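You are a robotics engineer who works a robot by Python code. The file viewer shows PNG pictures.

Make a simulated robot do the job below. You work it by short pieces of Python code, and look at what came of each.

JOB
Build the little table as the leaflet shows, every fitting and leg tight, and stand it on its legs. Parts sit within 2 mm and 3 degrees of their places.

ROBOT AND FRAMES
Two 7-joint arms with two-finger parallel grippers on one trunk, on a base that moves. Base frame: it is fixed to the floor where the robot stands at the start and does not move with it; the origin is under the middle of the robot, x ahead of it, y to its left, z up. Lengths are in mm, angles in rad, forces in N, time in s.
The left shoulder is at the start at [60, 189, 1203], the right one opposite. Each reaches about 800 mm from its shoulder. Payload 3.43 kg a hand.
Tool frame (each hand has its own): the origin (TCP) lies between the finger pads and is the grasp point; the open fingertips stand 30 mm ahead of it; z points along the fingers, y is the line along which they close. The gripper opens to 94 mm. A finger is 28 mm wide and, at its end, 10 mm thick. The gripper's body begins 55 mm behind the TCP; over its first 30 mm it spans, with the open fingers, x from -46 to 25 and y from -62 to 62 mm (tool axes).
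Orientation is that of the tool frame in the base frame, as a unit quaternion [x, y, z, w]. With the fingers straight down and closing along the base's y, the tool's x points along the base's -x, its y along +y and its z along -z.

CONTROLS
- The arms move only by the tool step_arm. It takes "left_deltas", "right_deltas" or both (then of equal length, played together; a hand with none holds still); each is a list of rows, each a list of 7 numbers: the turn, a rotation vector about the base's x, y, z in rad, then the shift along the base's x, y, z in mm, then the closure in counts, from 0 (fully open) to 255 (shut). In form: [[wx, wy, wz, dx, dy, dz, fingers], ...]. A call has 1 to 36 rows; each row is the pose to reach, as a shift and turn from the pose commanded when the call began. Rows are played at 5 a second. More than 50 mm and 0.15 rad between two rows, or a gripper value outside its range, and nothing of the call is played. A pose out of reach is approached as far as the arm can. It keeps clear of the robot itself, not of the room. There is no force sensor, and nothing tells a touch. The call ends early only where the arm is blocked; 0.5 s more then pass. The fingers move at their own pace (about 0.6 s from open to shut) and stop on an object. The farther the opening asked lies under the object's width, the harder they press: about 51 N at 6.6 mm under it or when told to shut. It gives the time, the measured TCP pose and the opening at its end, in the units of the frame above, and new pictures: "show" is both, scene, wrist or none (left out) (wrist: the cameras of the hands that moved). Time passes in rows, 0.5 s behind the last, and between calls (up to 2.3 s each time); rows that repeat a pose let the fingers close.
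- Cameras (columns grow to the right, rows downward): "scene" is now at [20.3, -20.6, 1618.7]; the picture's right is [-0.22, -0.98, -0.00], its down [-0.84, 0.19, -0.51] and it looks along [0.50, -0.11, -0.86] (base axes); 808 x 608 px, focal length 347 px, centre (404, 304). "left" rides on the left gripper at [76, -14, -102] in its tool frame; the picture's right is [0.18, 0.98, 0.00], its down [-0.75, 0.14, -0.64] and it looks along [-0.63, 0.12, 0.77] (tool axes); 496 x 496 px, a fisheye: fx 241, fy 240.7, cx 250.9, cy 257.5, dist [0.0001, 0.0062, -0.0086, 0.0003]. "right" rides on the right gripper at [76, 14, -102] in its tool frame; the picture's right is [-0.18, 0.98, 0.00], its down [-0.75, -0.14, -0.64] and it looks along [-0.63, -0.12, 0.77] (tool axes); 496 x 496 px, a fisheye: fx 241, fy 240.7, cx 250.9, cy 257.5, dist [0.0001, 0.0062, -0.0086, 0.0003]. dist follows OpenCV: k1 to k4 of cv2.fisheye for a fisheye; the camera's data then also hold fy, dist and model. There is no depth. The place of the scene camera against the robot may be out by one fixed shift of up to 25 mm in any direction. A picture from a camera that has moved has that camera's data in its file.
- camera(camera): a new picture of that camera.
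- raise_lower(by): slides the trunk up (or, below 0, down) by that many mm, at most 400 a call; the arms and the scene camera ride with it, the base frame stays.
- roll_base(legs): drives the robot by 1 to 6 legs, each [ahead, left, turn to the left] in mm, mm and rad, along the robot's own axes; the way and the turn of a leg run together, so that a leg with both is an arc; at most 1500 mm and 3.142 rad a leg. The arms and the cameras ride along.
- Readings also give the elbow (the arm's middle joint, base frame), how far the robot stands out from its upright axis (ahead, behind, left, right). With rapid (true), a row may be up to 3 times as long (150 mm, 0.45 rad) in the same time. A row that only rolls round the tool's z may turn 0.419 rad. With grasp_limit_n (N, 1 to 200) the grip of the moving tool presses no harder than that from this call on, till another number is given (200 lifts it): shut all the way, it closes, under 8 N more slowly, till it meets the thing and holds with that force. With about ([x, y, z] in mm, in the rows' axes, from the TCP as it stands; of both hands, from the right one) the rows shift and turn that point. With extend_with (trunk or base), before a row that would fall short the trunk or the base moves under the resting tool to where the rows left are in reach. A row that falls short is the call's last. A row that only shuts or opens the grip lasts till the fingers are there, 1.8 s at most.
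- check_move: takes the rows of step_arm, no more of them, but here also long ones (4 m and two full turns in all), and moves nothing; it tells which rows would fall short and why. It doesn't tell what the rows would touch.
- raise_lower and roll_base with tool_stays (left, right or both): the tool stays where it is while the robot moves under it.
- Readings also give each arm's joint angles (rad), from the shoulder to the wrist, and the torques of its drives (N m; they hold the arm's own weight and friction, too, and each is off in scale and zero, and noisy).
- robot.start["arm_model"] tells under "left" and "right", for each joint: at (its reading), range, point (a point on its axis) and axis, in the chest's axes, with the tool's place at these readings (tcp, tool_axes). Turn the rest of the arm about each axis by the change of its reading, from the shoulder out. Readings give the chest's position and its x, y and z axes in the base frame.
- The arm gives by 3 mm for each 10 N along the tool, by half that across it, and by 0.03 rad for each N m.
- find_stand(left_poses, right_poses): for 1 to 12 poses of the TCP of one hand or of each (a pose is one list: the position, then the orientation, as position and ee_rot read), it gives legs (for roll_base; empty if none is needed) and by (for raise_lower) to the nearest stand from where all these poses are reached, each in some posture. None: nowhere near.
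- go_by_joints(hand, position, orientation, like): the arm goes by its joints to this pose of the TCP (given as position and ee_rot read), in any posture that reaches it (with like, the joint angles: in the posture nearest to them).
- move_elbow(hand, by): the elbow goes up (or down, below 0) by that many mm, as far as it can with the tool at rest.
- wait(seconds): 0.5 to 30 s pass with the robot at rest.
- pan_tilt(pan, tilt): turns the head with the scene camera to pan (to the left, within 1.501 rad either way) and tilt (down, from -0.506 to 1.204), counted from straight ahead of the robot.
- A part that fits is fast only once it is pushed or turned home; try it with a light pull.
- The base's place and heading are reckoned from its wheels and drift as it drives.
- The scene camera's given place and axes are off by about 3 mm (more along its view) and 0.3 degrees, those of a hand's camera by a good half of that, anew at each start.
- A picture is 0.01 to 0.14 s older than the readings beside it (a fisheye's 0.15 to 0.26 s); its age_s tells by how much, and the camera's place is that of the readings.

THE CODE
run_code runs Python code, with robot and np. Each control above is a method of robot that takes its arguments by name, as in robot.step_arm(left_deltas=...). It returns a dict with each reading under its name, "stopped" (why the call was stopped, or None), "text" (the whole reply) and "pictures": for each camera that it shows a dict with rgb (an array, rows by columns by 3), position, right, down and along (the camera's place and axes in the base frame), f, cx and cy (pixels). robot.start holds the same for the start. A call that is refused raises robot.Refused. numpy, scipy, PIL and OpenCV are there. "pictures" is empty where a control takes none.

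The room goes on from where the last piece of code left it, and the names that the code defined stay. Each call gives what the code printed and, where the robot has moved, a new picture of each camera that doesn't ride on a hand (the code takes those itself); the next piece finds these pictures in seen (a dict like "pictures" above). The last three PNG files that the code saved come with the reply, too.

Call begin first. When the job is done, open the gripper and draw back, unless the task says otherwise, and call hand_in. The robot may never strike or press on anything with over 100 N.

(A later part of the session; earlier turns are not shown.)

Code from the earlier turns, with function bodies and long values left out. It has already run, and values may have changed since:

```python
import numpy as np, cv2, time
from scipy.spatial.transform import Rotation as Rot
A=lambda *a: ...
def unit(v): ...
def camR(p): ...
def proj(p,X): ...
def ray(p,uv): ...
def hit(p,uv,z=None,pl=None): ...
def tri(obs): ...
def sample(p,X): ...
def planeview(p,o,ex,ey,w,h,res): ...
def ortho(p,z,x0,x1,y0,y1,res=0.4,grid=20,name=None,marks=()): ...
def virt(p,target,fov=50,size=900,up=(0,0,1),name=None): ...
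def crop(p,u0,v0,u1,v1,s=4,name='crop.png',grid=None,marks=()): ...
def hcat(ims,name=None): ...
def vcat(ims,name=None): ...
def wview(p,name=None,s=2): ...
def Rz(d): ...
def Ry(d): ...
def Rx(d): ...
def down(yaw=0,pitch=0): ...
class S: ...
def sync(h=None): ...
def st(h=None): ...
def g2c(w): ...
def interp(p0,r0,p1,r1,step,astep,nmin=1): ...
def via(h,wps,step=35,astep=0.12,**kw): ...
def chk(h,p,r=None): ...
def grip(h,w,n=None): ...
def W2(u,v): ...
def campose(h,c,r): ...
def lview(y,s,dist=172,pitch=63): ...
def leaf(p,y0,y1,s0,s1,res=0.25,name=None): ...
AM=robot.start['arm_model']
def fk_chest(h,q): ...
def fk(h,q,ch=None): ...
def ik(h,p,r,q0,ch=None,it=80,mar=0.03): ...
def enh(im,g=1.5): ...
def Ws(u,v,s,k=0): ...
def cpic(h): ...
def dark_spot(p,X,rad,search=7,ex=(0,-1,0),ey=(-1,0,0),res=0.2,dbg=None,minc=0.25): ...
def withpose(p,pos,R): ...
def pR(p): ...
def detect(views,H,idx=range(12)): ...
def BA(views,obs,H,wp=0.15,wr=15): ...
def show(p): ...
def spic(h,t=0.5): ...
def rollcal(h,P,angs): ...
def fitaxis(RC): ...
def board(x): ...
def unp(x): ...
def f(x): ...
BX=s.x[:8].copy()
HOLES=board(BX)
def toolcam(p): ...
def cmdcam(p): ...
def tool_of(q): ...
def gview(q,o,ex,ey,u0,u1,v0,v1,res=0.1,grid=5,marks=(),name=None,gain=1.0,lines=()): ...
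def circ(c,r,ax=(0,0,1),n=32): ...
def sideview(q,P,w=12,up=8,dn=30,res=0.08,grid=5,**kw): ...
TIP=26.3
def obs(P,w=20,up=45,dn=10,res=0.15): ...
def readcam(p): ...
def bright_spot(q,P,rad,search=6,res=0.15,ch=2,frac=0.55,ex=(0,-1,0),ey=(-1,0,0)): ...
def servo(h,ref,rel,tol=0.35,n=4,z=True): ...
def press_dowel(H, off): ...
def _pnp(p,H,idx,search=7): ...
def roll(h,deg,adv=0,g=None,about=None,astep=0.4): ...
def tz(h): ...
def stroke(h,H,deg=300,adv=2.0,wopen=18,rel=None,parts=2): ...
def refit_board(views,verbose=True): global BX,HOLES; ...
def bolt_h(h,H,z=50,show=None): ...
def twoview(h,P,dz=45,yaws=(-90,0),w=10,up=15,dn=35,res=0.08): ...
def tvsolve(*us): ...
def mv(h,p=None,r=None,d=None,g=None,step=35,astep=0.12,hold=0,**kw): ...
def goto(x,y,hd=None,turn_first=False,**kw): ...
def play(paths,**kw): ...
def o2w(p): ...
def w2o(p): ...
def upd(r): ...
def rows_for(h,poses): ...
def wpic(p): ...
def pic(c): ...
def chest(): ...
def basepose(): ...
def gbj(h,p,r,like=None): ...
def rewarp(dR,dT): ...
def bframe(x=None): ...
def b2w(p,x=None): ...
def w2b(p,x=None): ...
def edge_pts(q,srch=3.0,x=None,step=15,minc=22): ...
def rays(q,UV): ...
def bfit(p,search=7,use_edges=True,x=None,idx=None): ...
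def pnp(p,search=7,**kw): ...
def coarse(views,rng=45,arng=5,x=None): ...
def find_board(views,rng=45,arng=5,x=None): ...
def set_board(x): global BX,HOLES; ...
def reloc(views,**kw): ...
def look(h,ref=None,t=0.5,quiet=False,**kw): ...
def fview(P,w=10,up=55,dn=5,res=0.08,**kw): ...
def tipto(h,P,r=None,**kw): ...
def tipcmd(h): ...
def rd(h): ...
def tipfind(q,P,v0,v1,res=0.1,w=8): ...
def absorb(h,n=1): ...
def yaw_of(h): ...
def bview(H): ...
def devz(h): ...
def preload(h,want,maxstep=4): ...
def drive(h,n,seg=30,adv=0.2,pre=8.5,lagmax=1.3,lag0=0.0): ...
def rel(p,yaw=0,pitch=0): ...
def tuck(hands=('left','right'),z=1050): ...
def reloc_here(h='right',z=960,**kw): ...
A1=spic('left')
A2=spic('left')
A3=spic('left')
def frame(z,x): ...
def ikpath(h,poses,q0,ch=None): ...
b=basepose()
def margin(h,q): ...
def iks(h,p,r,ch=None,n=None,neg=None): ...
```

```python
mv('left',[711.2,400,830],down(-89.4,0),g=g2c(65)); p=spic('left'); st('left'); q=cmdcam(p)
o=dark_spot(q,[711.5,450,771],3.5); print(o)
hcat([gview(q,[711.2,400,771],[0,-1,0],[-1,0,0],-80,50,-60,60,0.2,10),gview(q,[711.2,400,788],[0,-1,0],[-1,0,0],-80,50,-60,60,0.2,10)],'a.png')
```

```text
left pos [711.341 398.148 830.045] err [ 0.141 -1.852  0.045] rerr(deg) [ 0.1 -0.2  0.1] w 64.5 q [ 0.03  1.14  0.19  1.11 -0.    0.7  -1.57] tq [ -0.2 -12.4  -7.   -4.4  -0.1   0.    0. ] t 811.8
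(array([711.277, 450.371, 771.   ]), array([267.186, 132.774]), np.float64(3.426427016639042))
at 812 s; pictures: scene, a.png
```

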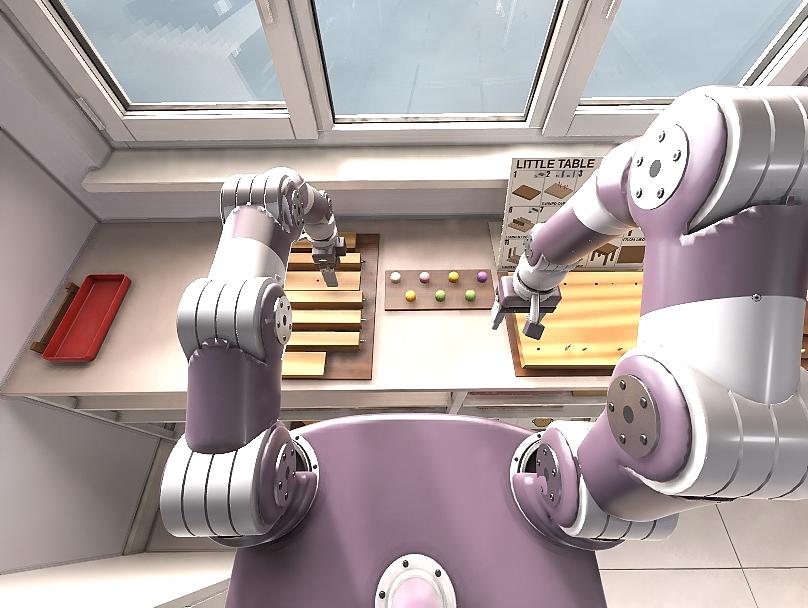

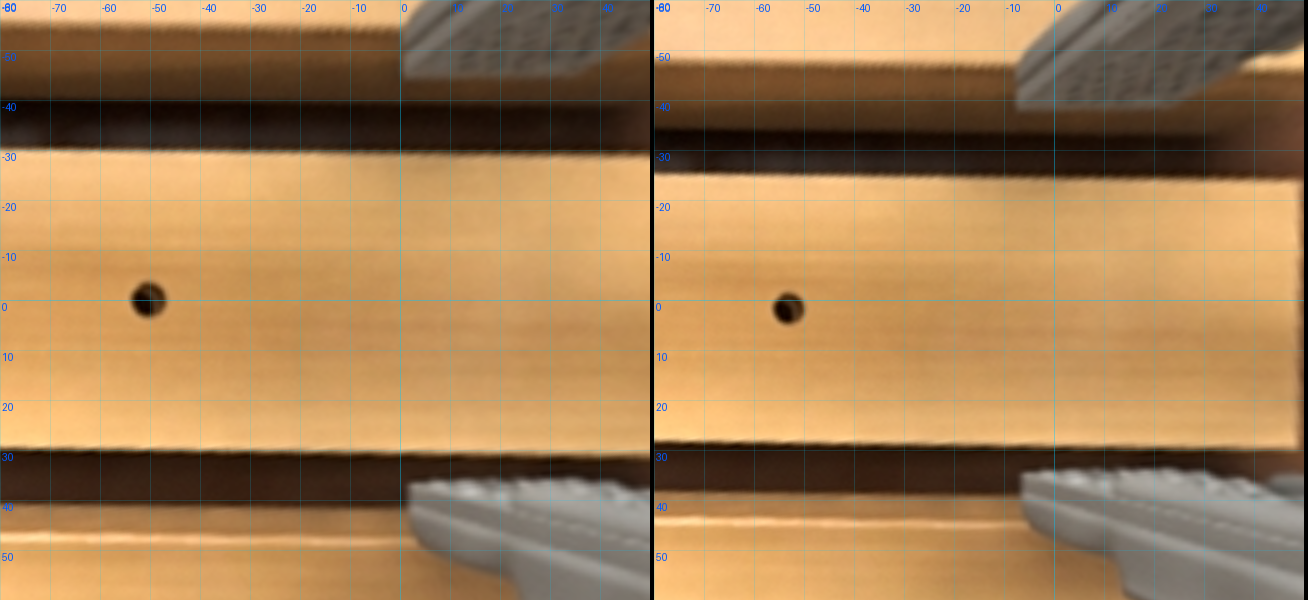

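```python
mv('left',[711.0,400,805],down(-90.6,0),step=12); mv('left',[711.0,400,786.5],step=6); print(rd('left'))
print(grip('left',0)); mv('left',d=[0,0,45],step=10); mv('left',d=[-60,-20,110]); p=spic('left'); print(S.w['left'])
tc=toolcam(p); o=dark_spot(tc,[50,0,15.5],3.5,ex=(1,0,0),ey=(0,1,0)); print(o)
gview(tc,[0,0,15.5],[0,-1,0],[1,0,0],-50,50,-75,130,0.25,10).save('a.png')
```

```text
dev(tool) [-2.2  0.7 -0.1] tq7 -0.02 lag -0.3 q7 -1.59
59.6
59.6
(array([50.371,  0.307, 15.5  ]), array([272.281, 148.065]), np.float64(3.221496903609616))
at 819 s; pictures: scene, a.png
```

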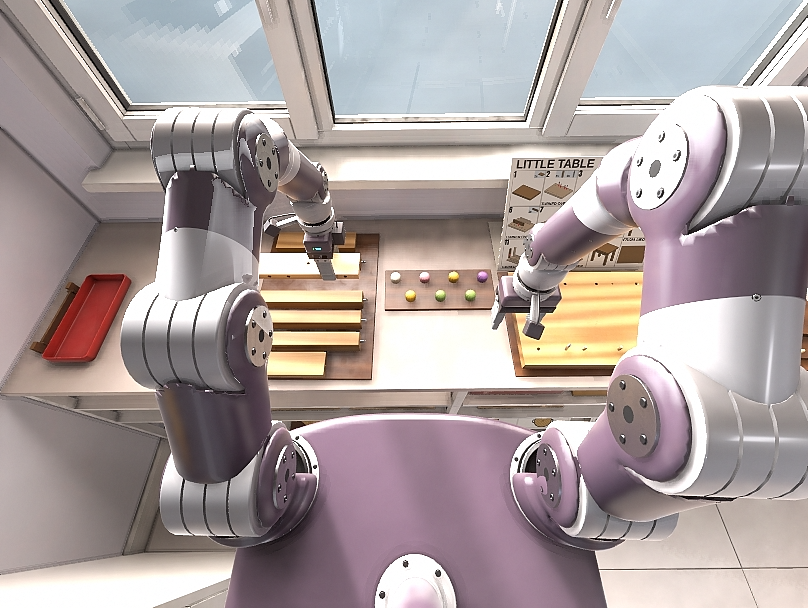

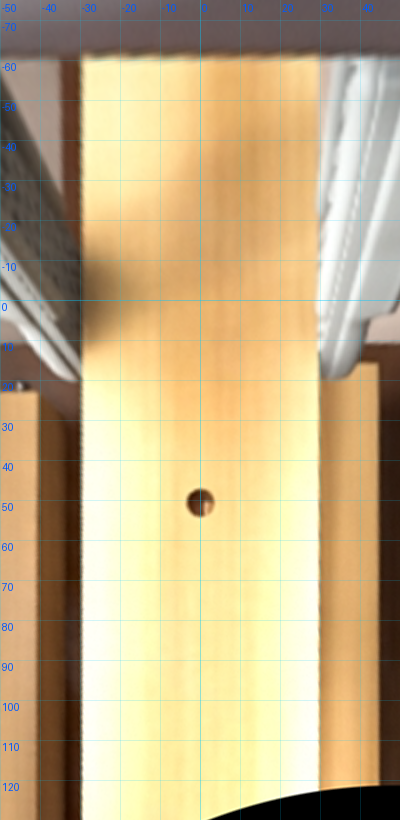

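```python
upd(robot.raise_lower(by=80)); sync()
p,r=rel([430,230,1080],-90); mv('left',p,r)
goto(100,200); goto(90,-220,0)
vs=reloc_here('right',980); st()
```

```text
base [101.993 202.297  -0.011] chest [109.9, 203.9, 1228.0]
base [  87.195 -216.205   -0.016] chest [94.0, -216.9, 1229.3]
coarse [ 2.75 -5.   -9.   -1.25]
[[ 0.15  0.78 -0.93 -0.13  5.   70.  ]
 [ 0.52 -0.65  0.19 -0.04  4.   60.  ]]
drift [-4.66 -8.93 -0.37 -1.33] base [  90.862 -219.03     0.007]
left pos [ 518.842   14.788 1080.515] err [-0.014  0.4   -0.1  ] rerr(deg) [0. 0. 0.] w 59.6 q [ 0.12  0.4   0.22  1.89  0.    0.63 -1.69] tq [-0.2 -8.4 -6.  -4.4 -0.1  0.   0. ] t 830.0
right pos [ 554.76  -228.003  981.715] err [0.135 0.033 1.345] rerr(deg) [ 0.   0.1 -0.1] w 59.5 q [-0.44  0.61  0.5   1.48 -0.08  0.47  0.49] tq [  0.7 -15.8  -7.3  -3.1  -0.3  -0.3   0.1] t 830.0
at 830 s; pictures: scene
```

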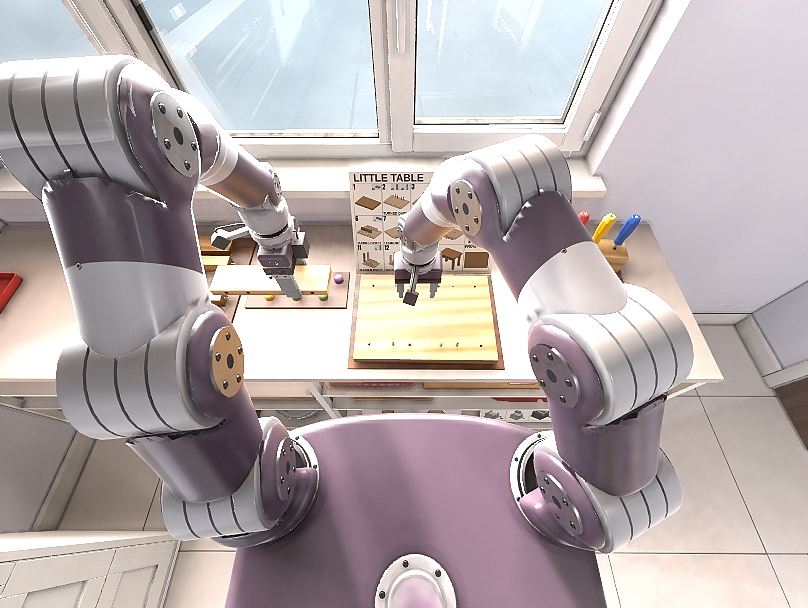

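```python
mv('right',[520,-520,1080],down(0,0))
def jpath(h,q0,q1,pts=((0,0,0),),n=9):
    P=np.array([[fk(h,q0*(1-t)+q1*t)[0]+fk(h,q0*(1-t)+q1*t)[1].apply(x) for x in pts] for t in np.linspace(0,1,n)]).reshape(-1,3); print('sweep min',P.min(0).round(),'max',P.max(0).round())
mv('left',r=down(0,0),astep=0.14)
p=A(680,10,1090); r=down(5,85); q=iks('left',p,r,neg=True)[0]; print(q); jpath('left',S.q['left'],q,[(165,0,30),(-65,0,30)])
gbj('left',p,r,q); st('left')
HO=A(610,-170,1000); RHO=frame([0,-1,0],[-1,0,0])
via('left',[([690,-20,1060],frame([1,0,0],[0,-1,0])),(HO,RHO)],step=25,astep=0.1); st('left')
print(RHO.apply([0,1,0]))
```

```text
[ 0.055  0.488  0.893  1.554  0.022 -1.277 -0.006]
sweep min [353.  11. 899.] max [ 736.   23. 1152.]
Traceback (most recent call last):
  File "code85", line 7, in <module>
    gbj('left',p,r,q); st('left')
    ~~~^^^^^^^^^^^^^^
Refused: it found no way there; nothing moved
at 836 s; pictures: scene
```

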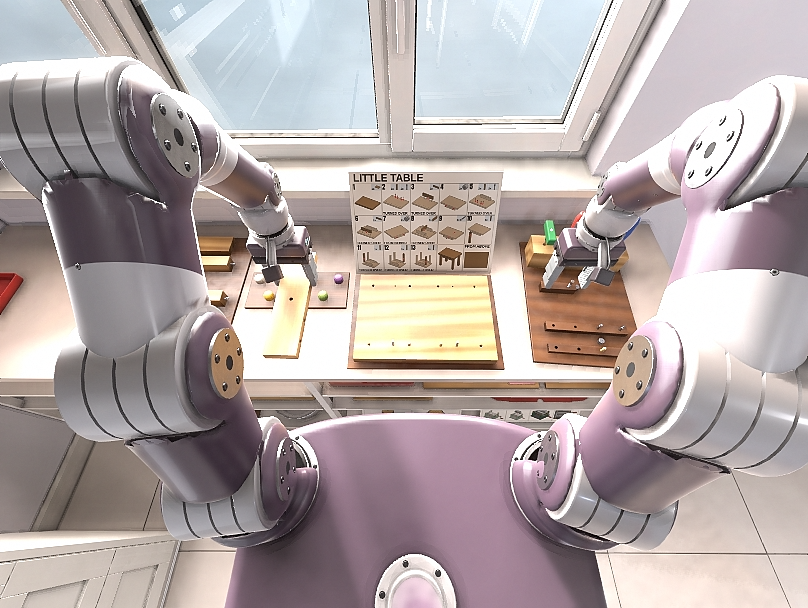

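```python
def shoulder(h): c,C=chest(); return c+C@A(AM[h]['point'][1])
def radial(h,az,rad,z): s=shoulder(h); return A(s[0]+rad*np.cos(np.radians(az)),s[1]+rad*np.sin(np.radians(az)),z)
def azim(h):
    s=shoulder(h); d=S.cp[h]-s; return np.degrees(np.arctan2(d[1],d[0]))
az=azim('left'); print(az)
mv('left',r=down(az,0))
for pit,rad in((30,450),(60,510),(85,540)):
    mv('left',radial('left',az,rad,1085),down(az,pit),astep=0.1); print(S.q['left'])
HO=A(610,-170,1000); RHO=frame([0,-1,0],[-1,0,0])
if abs(S.q['left'][4])<0.5:
    via('left',[([690,-20,1060],frame([1,0,0],[0,-1,0])),(HO,RHO)],step=25,astep=0.1); st('left')
print(RHO.apply([0,1,0]))
```

```text
6.738048516827998
[ 0.113  0.333  0.361  1.92   0.056  0.    -0.063]
[ 0.115  0.267  0.78   1.707 -0.005 -0.661 -0.003]
[ 0.112  0.48   0.92   1.491 -0.002 -1.232 -0.003]
left pos [ 610.051 -169.633  997.715] err [ 0.051  0.367 -2.285] rerr(deg) [ 0.3  0.2 -0.1] w 59.6 q [ 0.14  1.19  0.57  0.85 -1.7  -1.64  2.09] tq [  0.1 -12.2  -6.1  -3.6   0.8  -1.2   0.2] t 847.7
[ 0.  0. -1.]
at 848 s; pictures: scene
```

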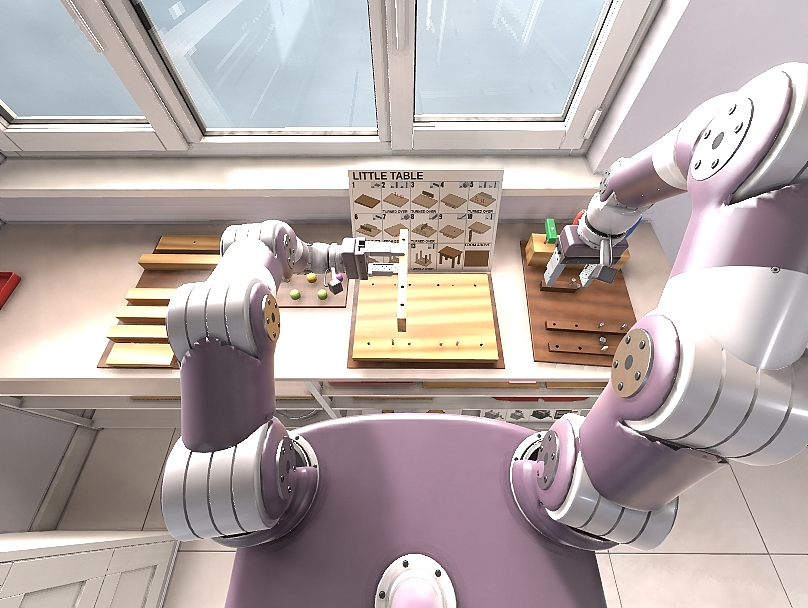

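```python
mv('right',[570,-400,1090],down(90,25)); p=spic('right'); st('right')
hcat([wview(p,s=1.6),crop(pic('scene'),360,215,450,345,6,None)],'a.png')
```

```text
right pos [ 571.131 -401.237 1089.715] err [ 1.131 -1.237 -0.285] rerr(deg) [ 0.2  0.1 -0.1] w 59.5 q [ 0.2   0.44  0.39  1.56  0.55  0.93 -2.13] tq [  0.6 -14.3  -7.4  -3.9   0.    0.    0.1] t 851.6
at 852 s; pictures: scene, a.png
```

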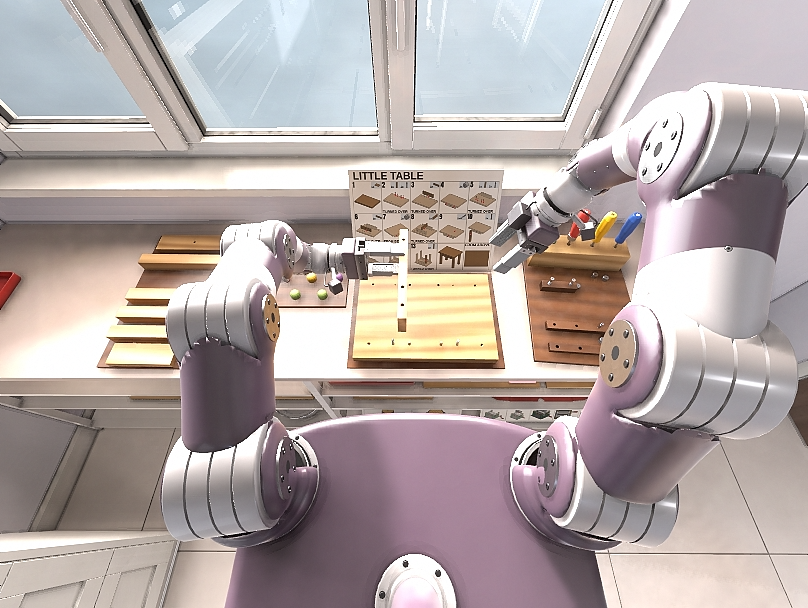

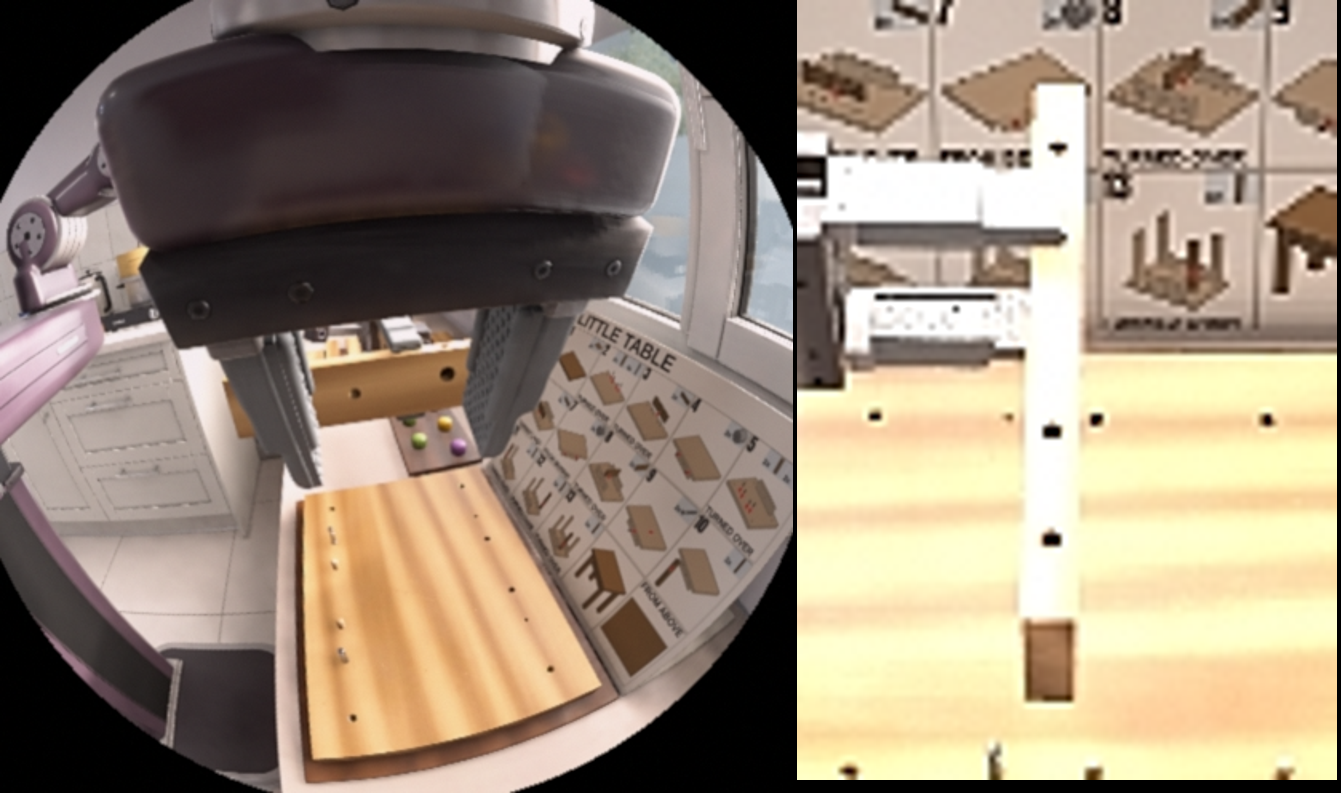

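```python
mv('right',[540,-480,1120],down(0,0))
mv('left',[600,-170,1020]); roll('left',-180,astep=0.14); mv('left',[520,-170,980]); st('left')
RC_=S.cp['left']+S.cr['left'].apply([50.4,0,25]); print(RC_)
mv('right',RC_+A(0,-120,130),g=g2c(50)); mv('right',RC_+A(0,0,85),step=20); pr=spic('right'); pl=cpic('left'); st('right')
hcat([gview(cmdcam(pr),RC_+A(0,0,30),[0,-1,0],[-1,0,0],-40,40,-130,130,0.3,10),wview(pl,s=1.6)],'a.png')
```

```text
TEXT: ['left hand out of reach, approached as far as the arm can: row 9 (row 9: joint 7 at its end (1 is at the shoulder); short by 0.0 mm and 0.175 rad)']
left pos [ 599.23  -169.211 1020.315] err [-0.77   0.789  0.315] rerr(deg) [   0.4 -119.4   -0.1] w 59.6 q [ 0.14  1.32  0.07  1.35 -1.71 -1.62  3.01] tq [ -0.1 -11.7  -6.   -3.5   0.5  -1.4   0.2] t 857.9
left pos [ 519.563 -168.699  978.815] err [-0.437  1.301 -1.185] rerr(deg) [ 0.1  0.  -0.2] w 59.6 q [ 0.17  1.35  0.11  1.6  -1.75 -1.58  2.7 ] tq [ -0.3 -10.9  -4.9  -1.8   0.1  -1.5   0.2] t 859.1
[ 495.36  -195.287 1023.801]
right pos [ 496.738 -194.113 1112.615] err [1.379 1.174 3.813] rerr(deg) [ 0.2 -0.1 -0.1] w 49.5 q [-0.55  0.33  0.36  1.63  0.    0.82  0.56] tq [ -0.8 -10.2  -4.9  -2.8   0.2  -0.3   0. ] t 862.9
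at 863 s; pictures: scene, a.png
```

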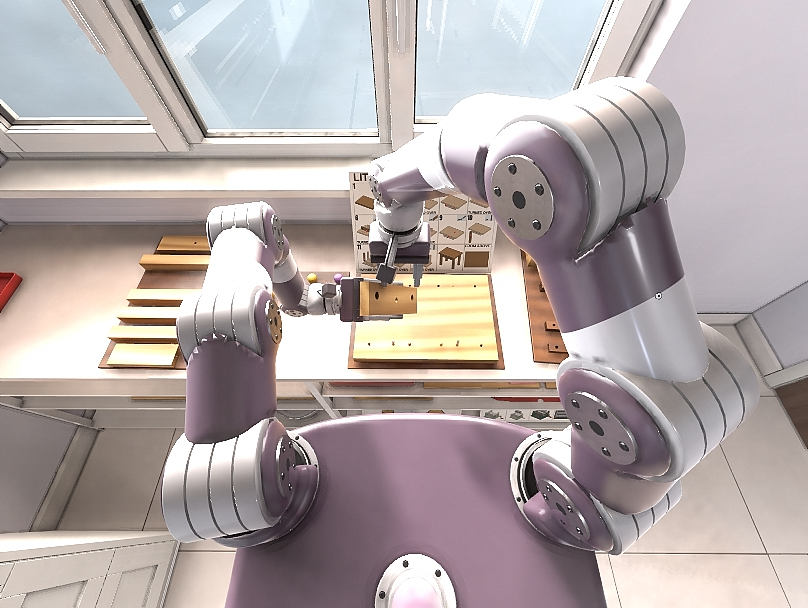

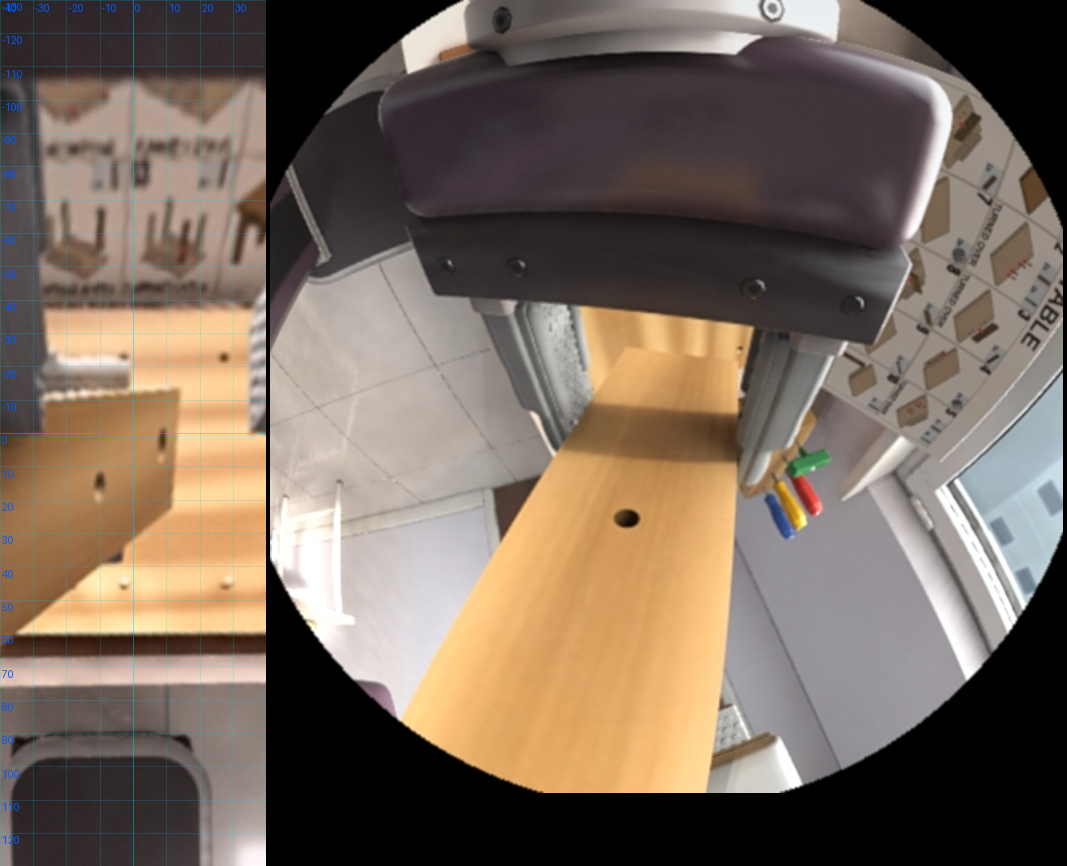

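```python
class Halt(Exception): pass
_play=play
def play(paths,soft=False,**kw):
    ok=_play(paths,**kw)
    if not ok and not soft: raise Halt('move failed')
    return ok
mv('right',d=[0,-60,25],step=10); mv('right',[520,-450,1130]); st()
pl=spic('left'); tc=toolcam(pl); wview(pl,'a.png',2)
```

```text
left pos [ 518.485 -169.337  979.215] err [-1.515  0.663 -0.785] rerr(deg) [-0.1 -0.2 -0.1] w 59.5 q [ 0.17  1.35  0.11  1.6  -1.75 -1.58  2.7 ] tq [ -0.1 -10.7  -4.9  -1.8   0.   -1.4   0.1] t 866.4
right pos [ 521.118 -450.317 1131.915] err [ 1.118 -0.317  1.915] rerr(deg) [ 0.1  0.1 -0.2] w 49.7 q [ 0.12  0.19  0.38  1.76  0.    0.81 -0.11] tq [  0.3 -11.6  -6.7  -4.   -0.4  -0.2   0.1] t 866.4
at 867 s; pictures: scene, a.png
```

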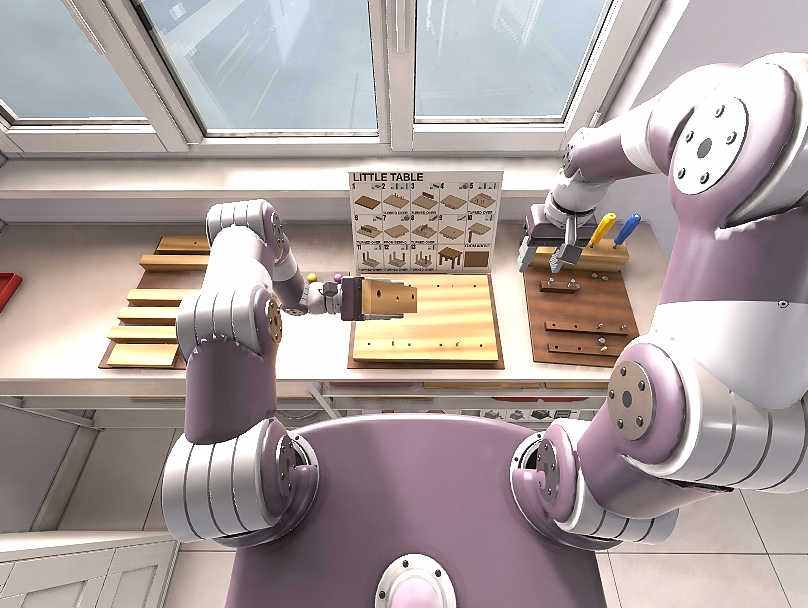

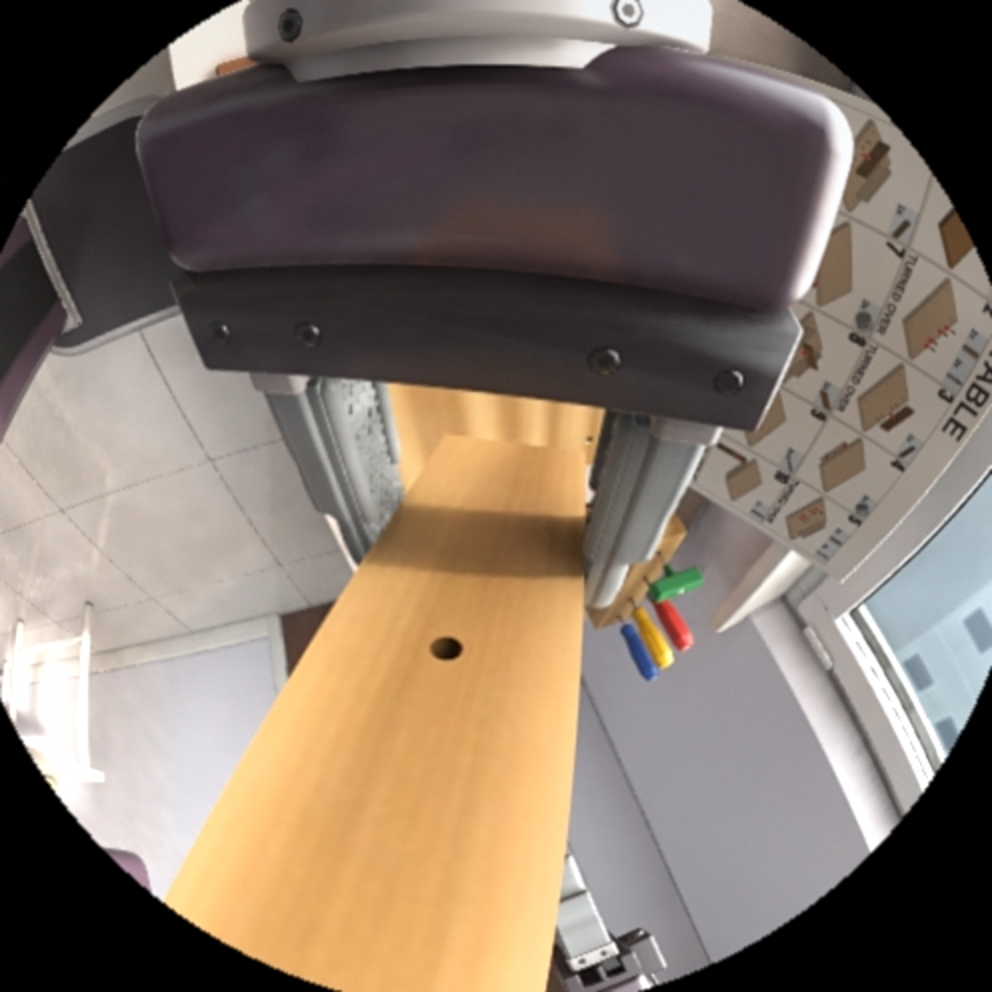

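```python
L=[hit(tc,W2(*uv),pl=([0,30,0],[0,1,0])) for uv in((443,437),(360,566),(300,660),(170,895))]
R_=[hit(tc,W2(*uv),pl=([0,-30,0],[0,1,0])) for uv in((585,448),(582,640),(570,830),(546,985))]
print(np.array(L),np.array(R_))
P=np.array(L+R_[:]); 
for PP in(np.array(L),np.array(R_)):
    k=np.polyfit(PP[:,0],PP[:,2],1); print(k,np.degrees(np.arctan(k[0])))
k=np.polyfit(np.array(L)[:,0],np.array(L)[:,2],1); n=unit([-k[0],0,1])
print(hit(tc,W2(446,648),pl=([0,0,k[1]],n)))
```

```text
[[-58.974  30.     41.183]
 [ 23.072  30.      8.232]
 [ 55.786  30.     -5.962]
 [110.092  30.    -27.265]] [[-68.916 -30.     46.484]
 [ 33.561 -30.      6.386]
 [ 78.54  -30.    -12.965]
 [106.834 -30.    -20.785]]
[-0.406 17.242] -22.10138413434077
[-0.389 19.388] -21.280397240373155
[43.41   0.532 -0.386]
at 867 s; pictures: none, as the robot has not moved
```

```python
mv('left',[600,-170,1030]); RHO=frame([0,-1,0],[1,0,0])
d=np.degrees((S.cr['left'].inv()*RHO).as_rotvec()[2])%360; print(d)
roll('left',d,astep=0.14); mv('left',[530,-170,970],RHO); st('left')
RC_=S.cp['left']+S.cr['left'].apply([46.7,0,8.0]); print(RC_)
mv('right',RC_+A(0,-140,140),down(21.7,0),g=g2c(50)); mv('right',RC_+A(0,0,90),step=20); pr=spic('right'); pl=cpic('left'); st('right')
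ax=Rz(21.7).apply([1,0,0]); ay=Rz(21.7).apply([0,1,0])
hcat([gview(cmdcam(pr),RC_+A(0,0,30),-ay,-ax,-40,40,-130,130,0.3,10),wview(pl,s=1.6)],'a.png')
```

```text
240.56959172458852
left pos [ 529.713 -169.944  968.615] err [-0.287  0.056 -1.385] rerr(deg) [0.1 0.2 0.4] w 59.5 q [ 0.17  1.35  0.19  1.48 -1.74 -1.59 -1.45] tq [ -0.3 -11.2  -5.3  -2.4   0.   -1.4  -0. ] t 875.6
[ 576.7 -178.   970. ]
right pos [ 575.985 -176.929 1060.815] err [-0.715  1.071  0.815] rerr(deg) [-0.2 -0.   0.1] w 49.7 q [-0.5   0.66  0.32  1.29 -0.    0.87  0.13] tq [  0.7 -16.8  -8.3  -4.1  -0.3  -0.1   0.1] t 879.8
at 880 s; pictures: scene, a.png
```

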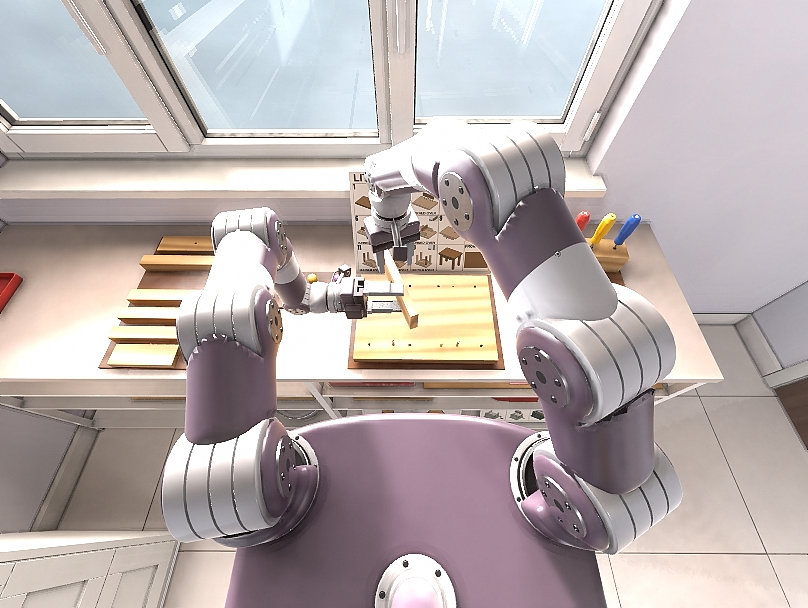

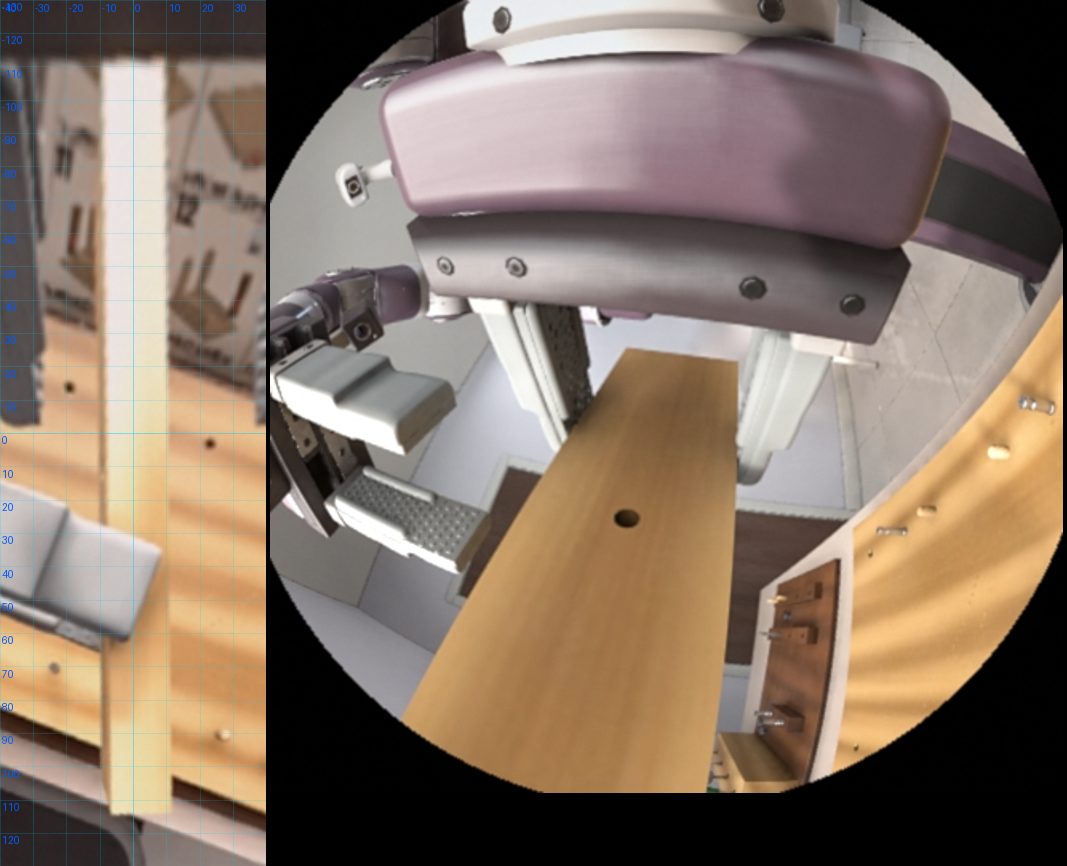

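```python
G=RC_-1.3*ay
mv('right',G+A(0,0,70),down(22.2,0),g=g2c(32)); mv('right',G+A(0,0,20),step=10); print(rd('right'))
print(grip('right',0)); print(rd('right'),rd('left'))
grip('left',90); mv('left',d=[-15,70,0],step=15); mv('left',d=[0,60,0]); pr=spic('right'); pl=cpic('left'); st()
hcat([gview(toolcam(pr),[0,0,-10],[0,-1,0],[1,0,0],-40,40,-60,130,0.25,10),wview(pl,s=1.6)],'a.png')
```

```text
dev(tool) [ 1.2  0.8 -1.4] tq7 0.06 lag -0.1 q7 0.12
21.6
dev(tool) [ 1.3  0.7 -1.6] tq7 0.12 lag -0.1 q7 0.12 dev(tool) [ 0.6 -0.6 -0.9] tq7 -0.17 lag -0.2 q7 -1.45
left pos [517.069 -40.307 967.515] err [ 2.069 -0.307 -2.485] rerr(deg) [-0.   0.2  0.4] w 90.1 q [ 0.48  1.39  0.16  1.36 -2.05 -1.68 -1.36] tq [ -0.4 -10.7  -4.9  -1.9   0.2  -1.   -0. ] t 886.5
right pos [ 577.02  -177.894  990.215] err [-0.161  1.314  0.215] rerr(deg) [-0.4  0.2  0.1] w 21.6 q [-0.49  0.78  0.37  1.25 -0.    0.74  0.12] tq [  0.7 -17.8  -8.4  -4.3  -0.3  -0.2   0. ] t 886.5
at 886 s; pictures: scene, a.png
```

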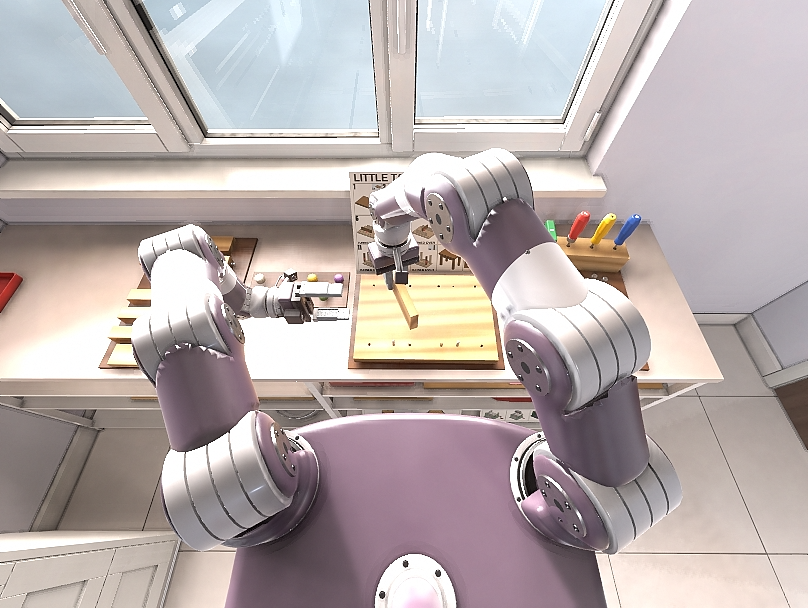

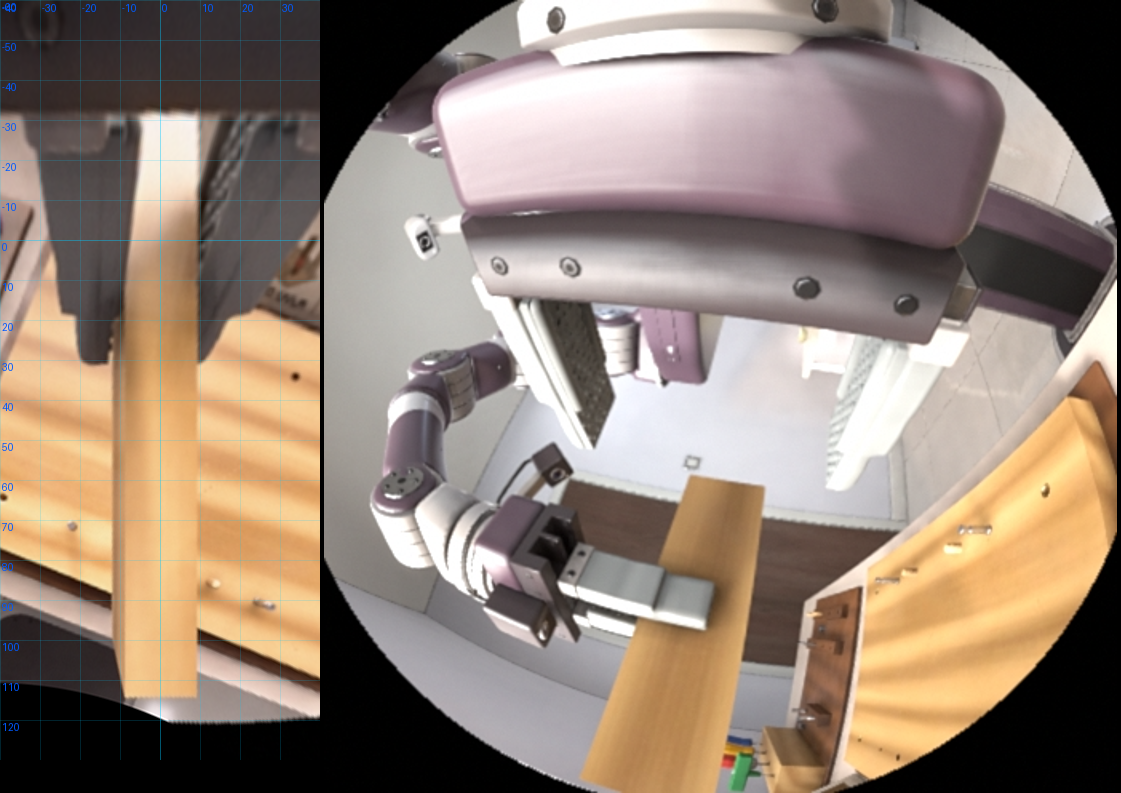

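```python
RM=b2w([-94.56,0,0]); yawR=BX[3]-90
mv('left',[440,40,900]); mv('left',[432,20,835],step=15)
mv('right',[560,-256,960],down(yawR,0),astep=0.1); mv('right',RM+A(0,0,110))
def servo6(h,P,R,tol=0.4,atol=0.15,n=5,**kw):
    for i in range(n+1):
        T,Rm,q=look(h,quiet=True,**kw); e=A(P)-T; er=(R*Rm.inv()).as_rotvec()
        if i==n or (np.abs(e).max()<tol and np.degrees(np.abs(er).max())<atol): break
        k=1 if i<2 else 0.7
        mv(h,S.cp[h]+e*k,Rot.from_rotvec(er*k)*S.cr[h],step=10)
    print('servo6',i,'err',(-e).round(2),np.degrees(-er).round(2),'n',q['n'],q['ne']); return T,Rm,q
mv('right',RM+A(0,0,83),step=12)
T,R,q=servo6('right',RM+A(0,0.3,82),down(yawR,0)); pl=cpic('left'); ql=pnp(cmdcam(pl)) or cmdcam(pl); print(ql.get('n'),ql.get('ne'))
hcat([wview(q,s=1.4),gview(ql,HOLES[7],[-1,0,0],[0,0,-1],-25,25,-100,8,0.15,lines=[[b2w([-94.56+s_*9.15,114.6,z]) for z,s_ in((32,1),(92,1),(92,-1),(32,-1),(32,1))]])],'a.png')
```

```text
servo6 1 err [ 0.3   0.2  -0.23] [0.07 0.02 0.02] n 5 31
0 17
at 897 s; pictures: scene, a.png
```

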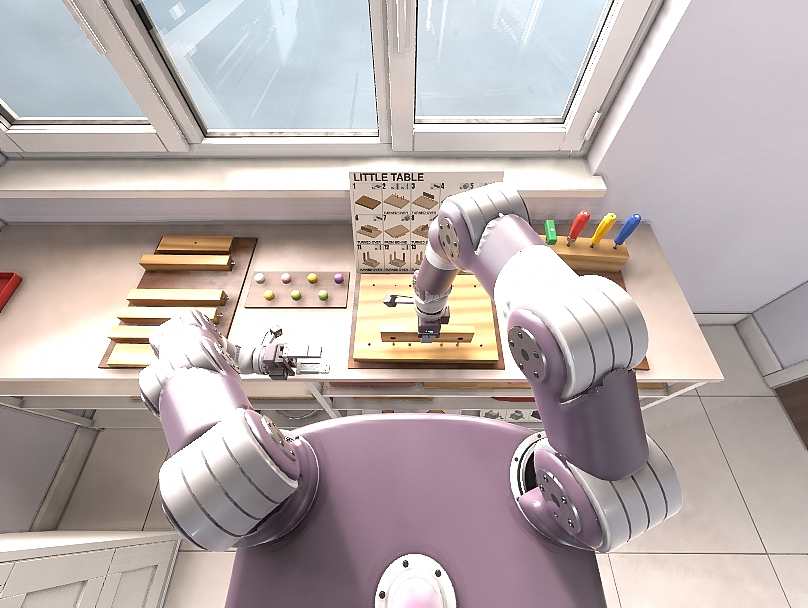

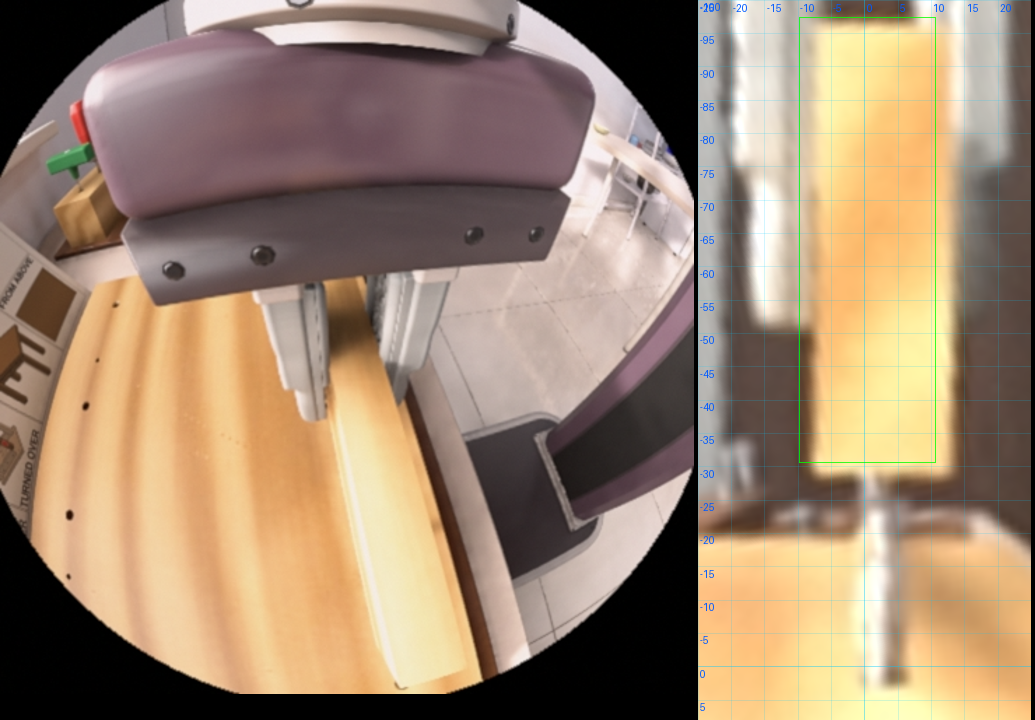

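```python
def lv(): 
    ql=cmdcam(cpic('left')); return gview(ql,HOLES[7],[-1,0,0],[0,0,-1],-20,25,-75,10,0.2)
ims=[]; OFF=T-S.cp['right']
for dz in(-7,-4,-5,-4,-4):
    mv('right',d=[0,0,dz],step=2.5); T,R,q=look('right',RM); ims.append(lv())
    if (T-S.cp['right']-OFF)[2]>3.5: break
hcat(ims,'a.png')
```

```text
right n 4 31 res 0.04 rel [ 0.11  0.54 75.24] true-cmd [ 0.64 -0.19 -0.58] rot [0.19 0.07 0.07] read-cmd [0.3 0.9 0.1] w 21.6
right n 4 29 res 0.03 rel [-0.53  0.67 70.94] true-cmd [ 0.   -0.06 -0.87] rot [ 0.16  0.19 -0.01] read-cmd [0.1 1.8 0.2] w 21.6
right n 4 29 res 0.07 rel [-0.21  0.67 66.5 ] true-cmd [ 0.33 -0.06 -0.32] rot [ 0.25  0.4  -0.  ] read-cmd [-1.2  0.9 -0.8] w 21.6
right n 4 27 res 0.03 rel [-0.46  0.92 62.81] true-cmd [ 0.08  0.19 -0.01] rot [ 0.25  0.2  -0.06] read-cmd [-0.3  1.1  0.1] w 21.6
right n 4 27 res 0.04 rel [-0.45  0.82 59.69] true-cmd [0.09 0.1  0.88] rot [ 0.28  0.18 -0.04] read-cmd [-1.   0.4  0.5] w 21.6
at 904 s; pictures: scene, a.png
```

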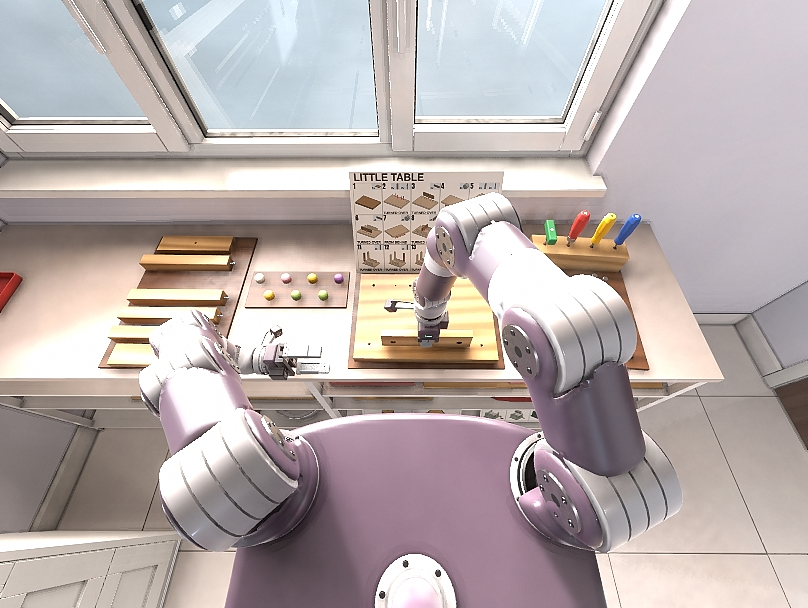

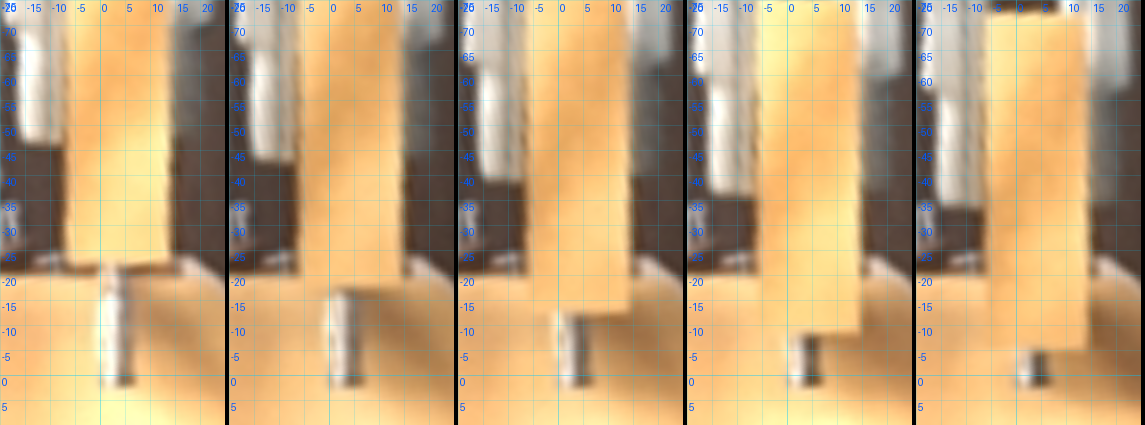

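```python
ims=[]
for dz in(-5,-4,-4,-4,-3,-3):
    ok=mv('right',d=[0,0,dz],step=2.5,soft=True); T,R,q=look('right',RM); ims.append(lv())
    if not ok or (T-S.cp['right']-OFF)[2]>12: break
hcat(ims,'a.png')
```

```text
right n 4 28 res 0.04 rel [-0.1   0.62 58.29] true-cmd [ 0.44 -0.1   4.47] rot [ 0.26  0.38 -0.  ] read-cmd [0.2 1.  5.1] w 21.6
right n 4 29 res 0.03 rel [-0.05  0.79 57.17] true-cmd [0.49 0.06 7.35] rot [ 0.23  0.35 -0.03] read-cmd [0.3 1.1 6.7] w 21.6
right n 4 27 res 0.03 rel [-0.14  0.79 55.37] true-cmd [0.4  0.07 9.55] rot [ 0.24  0.26 -0.03] read-cmd [-0.8  0.5  9.5] w 21.6
right n 4 27 res 0.05 rel [-0.23  0.94 54.29] true-cmd [ 0.31  0.22 12.47] rot [ 0.23  0.15 -0.07] read-cmd [-0.7  1.2 12.1] w 21.6
at 908 s; pictures: scene, a.png
```

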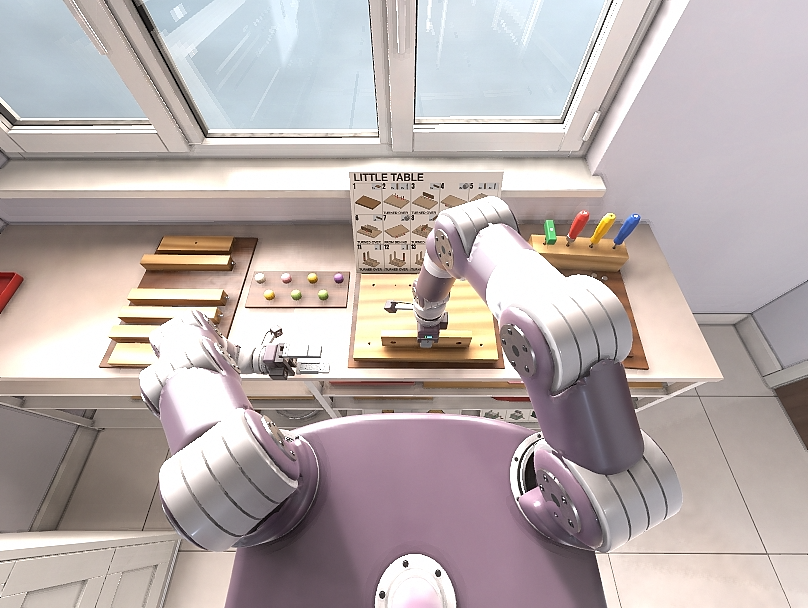

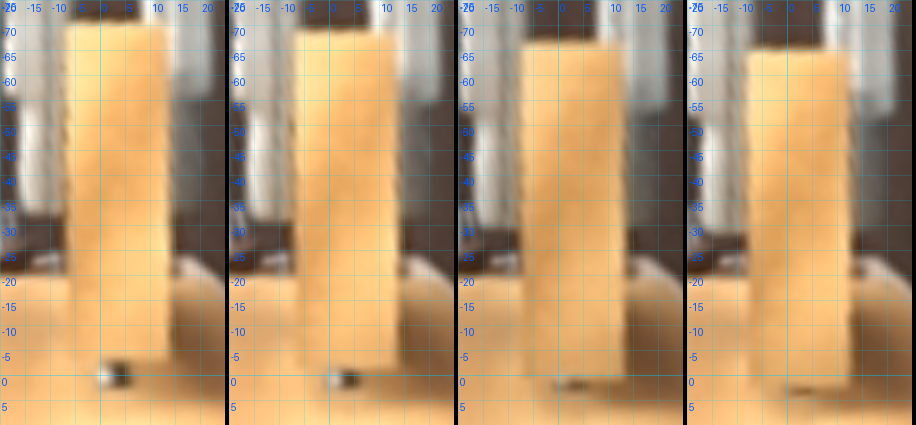

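```python
mv('right',d=[0,0,13],step=4); grip('right',40); mv('right',d=[0,0,55],step=15); grip('right',0)
def press_at(yb,ztop,defl=14,side=-1):
    P=b2w([94.56*side,yb,0]); mv('right',P+A(0,0,ztop+TIP+8)-OFF,step=25)
    mv('right',P+A(0,0,ztop+TIP-defl*0.5)-OFF,step=5); T1,R,q=look('right',P,quiet=True)
    ok=mv('right',[S.cp['right'][0],S.cp['right'][1],T1[2]-OFF[2]-defl],step=3,soft=True); T,R,q=look('right',P,quiet=True)
    print('y',yb,'top %.2f -> %.2f'%(T1[2]-P[2]-TIP,T[2]-P[2]-TIP),'defl %.1f'%(T-S.cp['right']-OFF)[2],'n',q['n'],q['ne'])
    mv('right',P+A(0,0,ztop+TIP+10)-OFF,step=8); return T[2]-P[2]-TIP
zt=64.3
for k in range(2):
    a=press_at(75,zt); b_=press_at(-75,zt); zt=max(a,b_)
lv().save('a.png')
```

```text
y 75 top 65.18 -> 64.45 defl 13.3 n 6 41
y -75 top 64.92 -> 64.24 defl 13.3 n 3 38
y 75 top 64.07 -> 63.21 defl 13.1 n 6 41
y -75 top 63.90 -> 63.27 defl 13.4 n 3 38
at 934 s; pictures: scene, a.png
```

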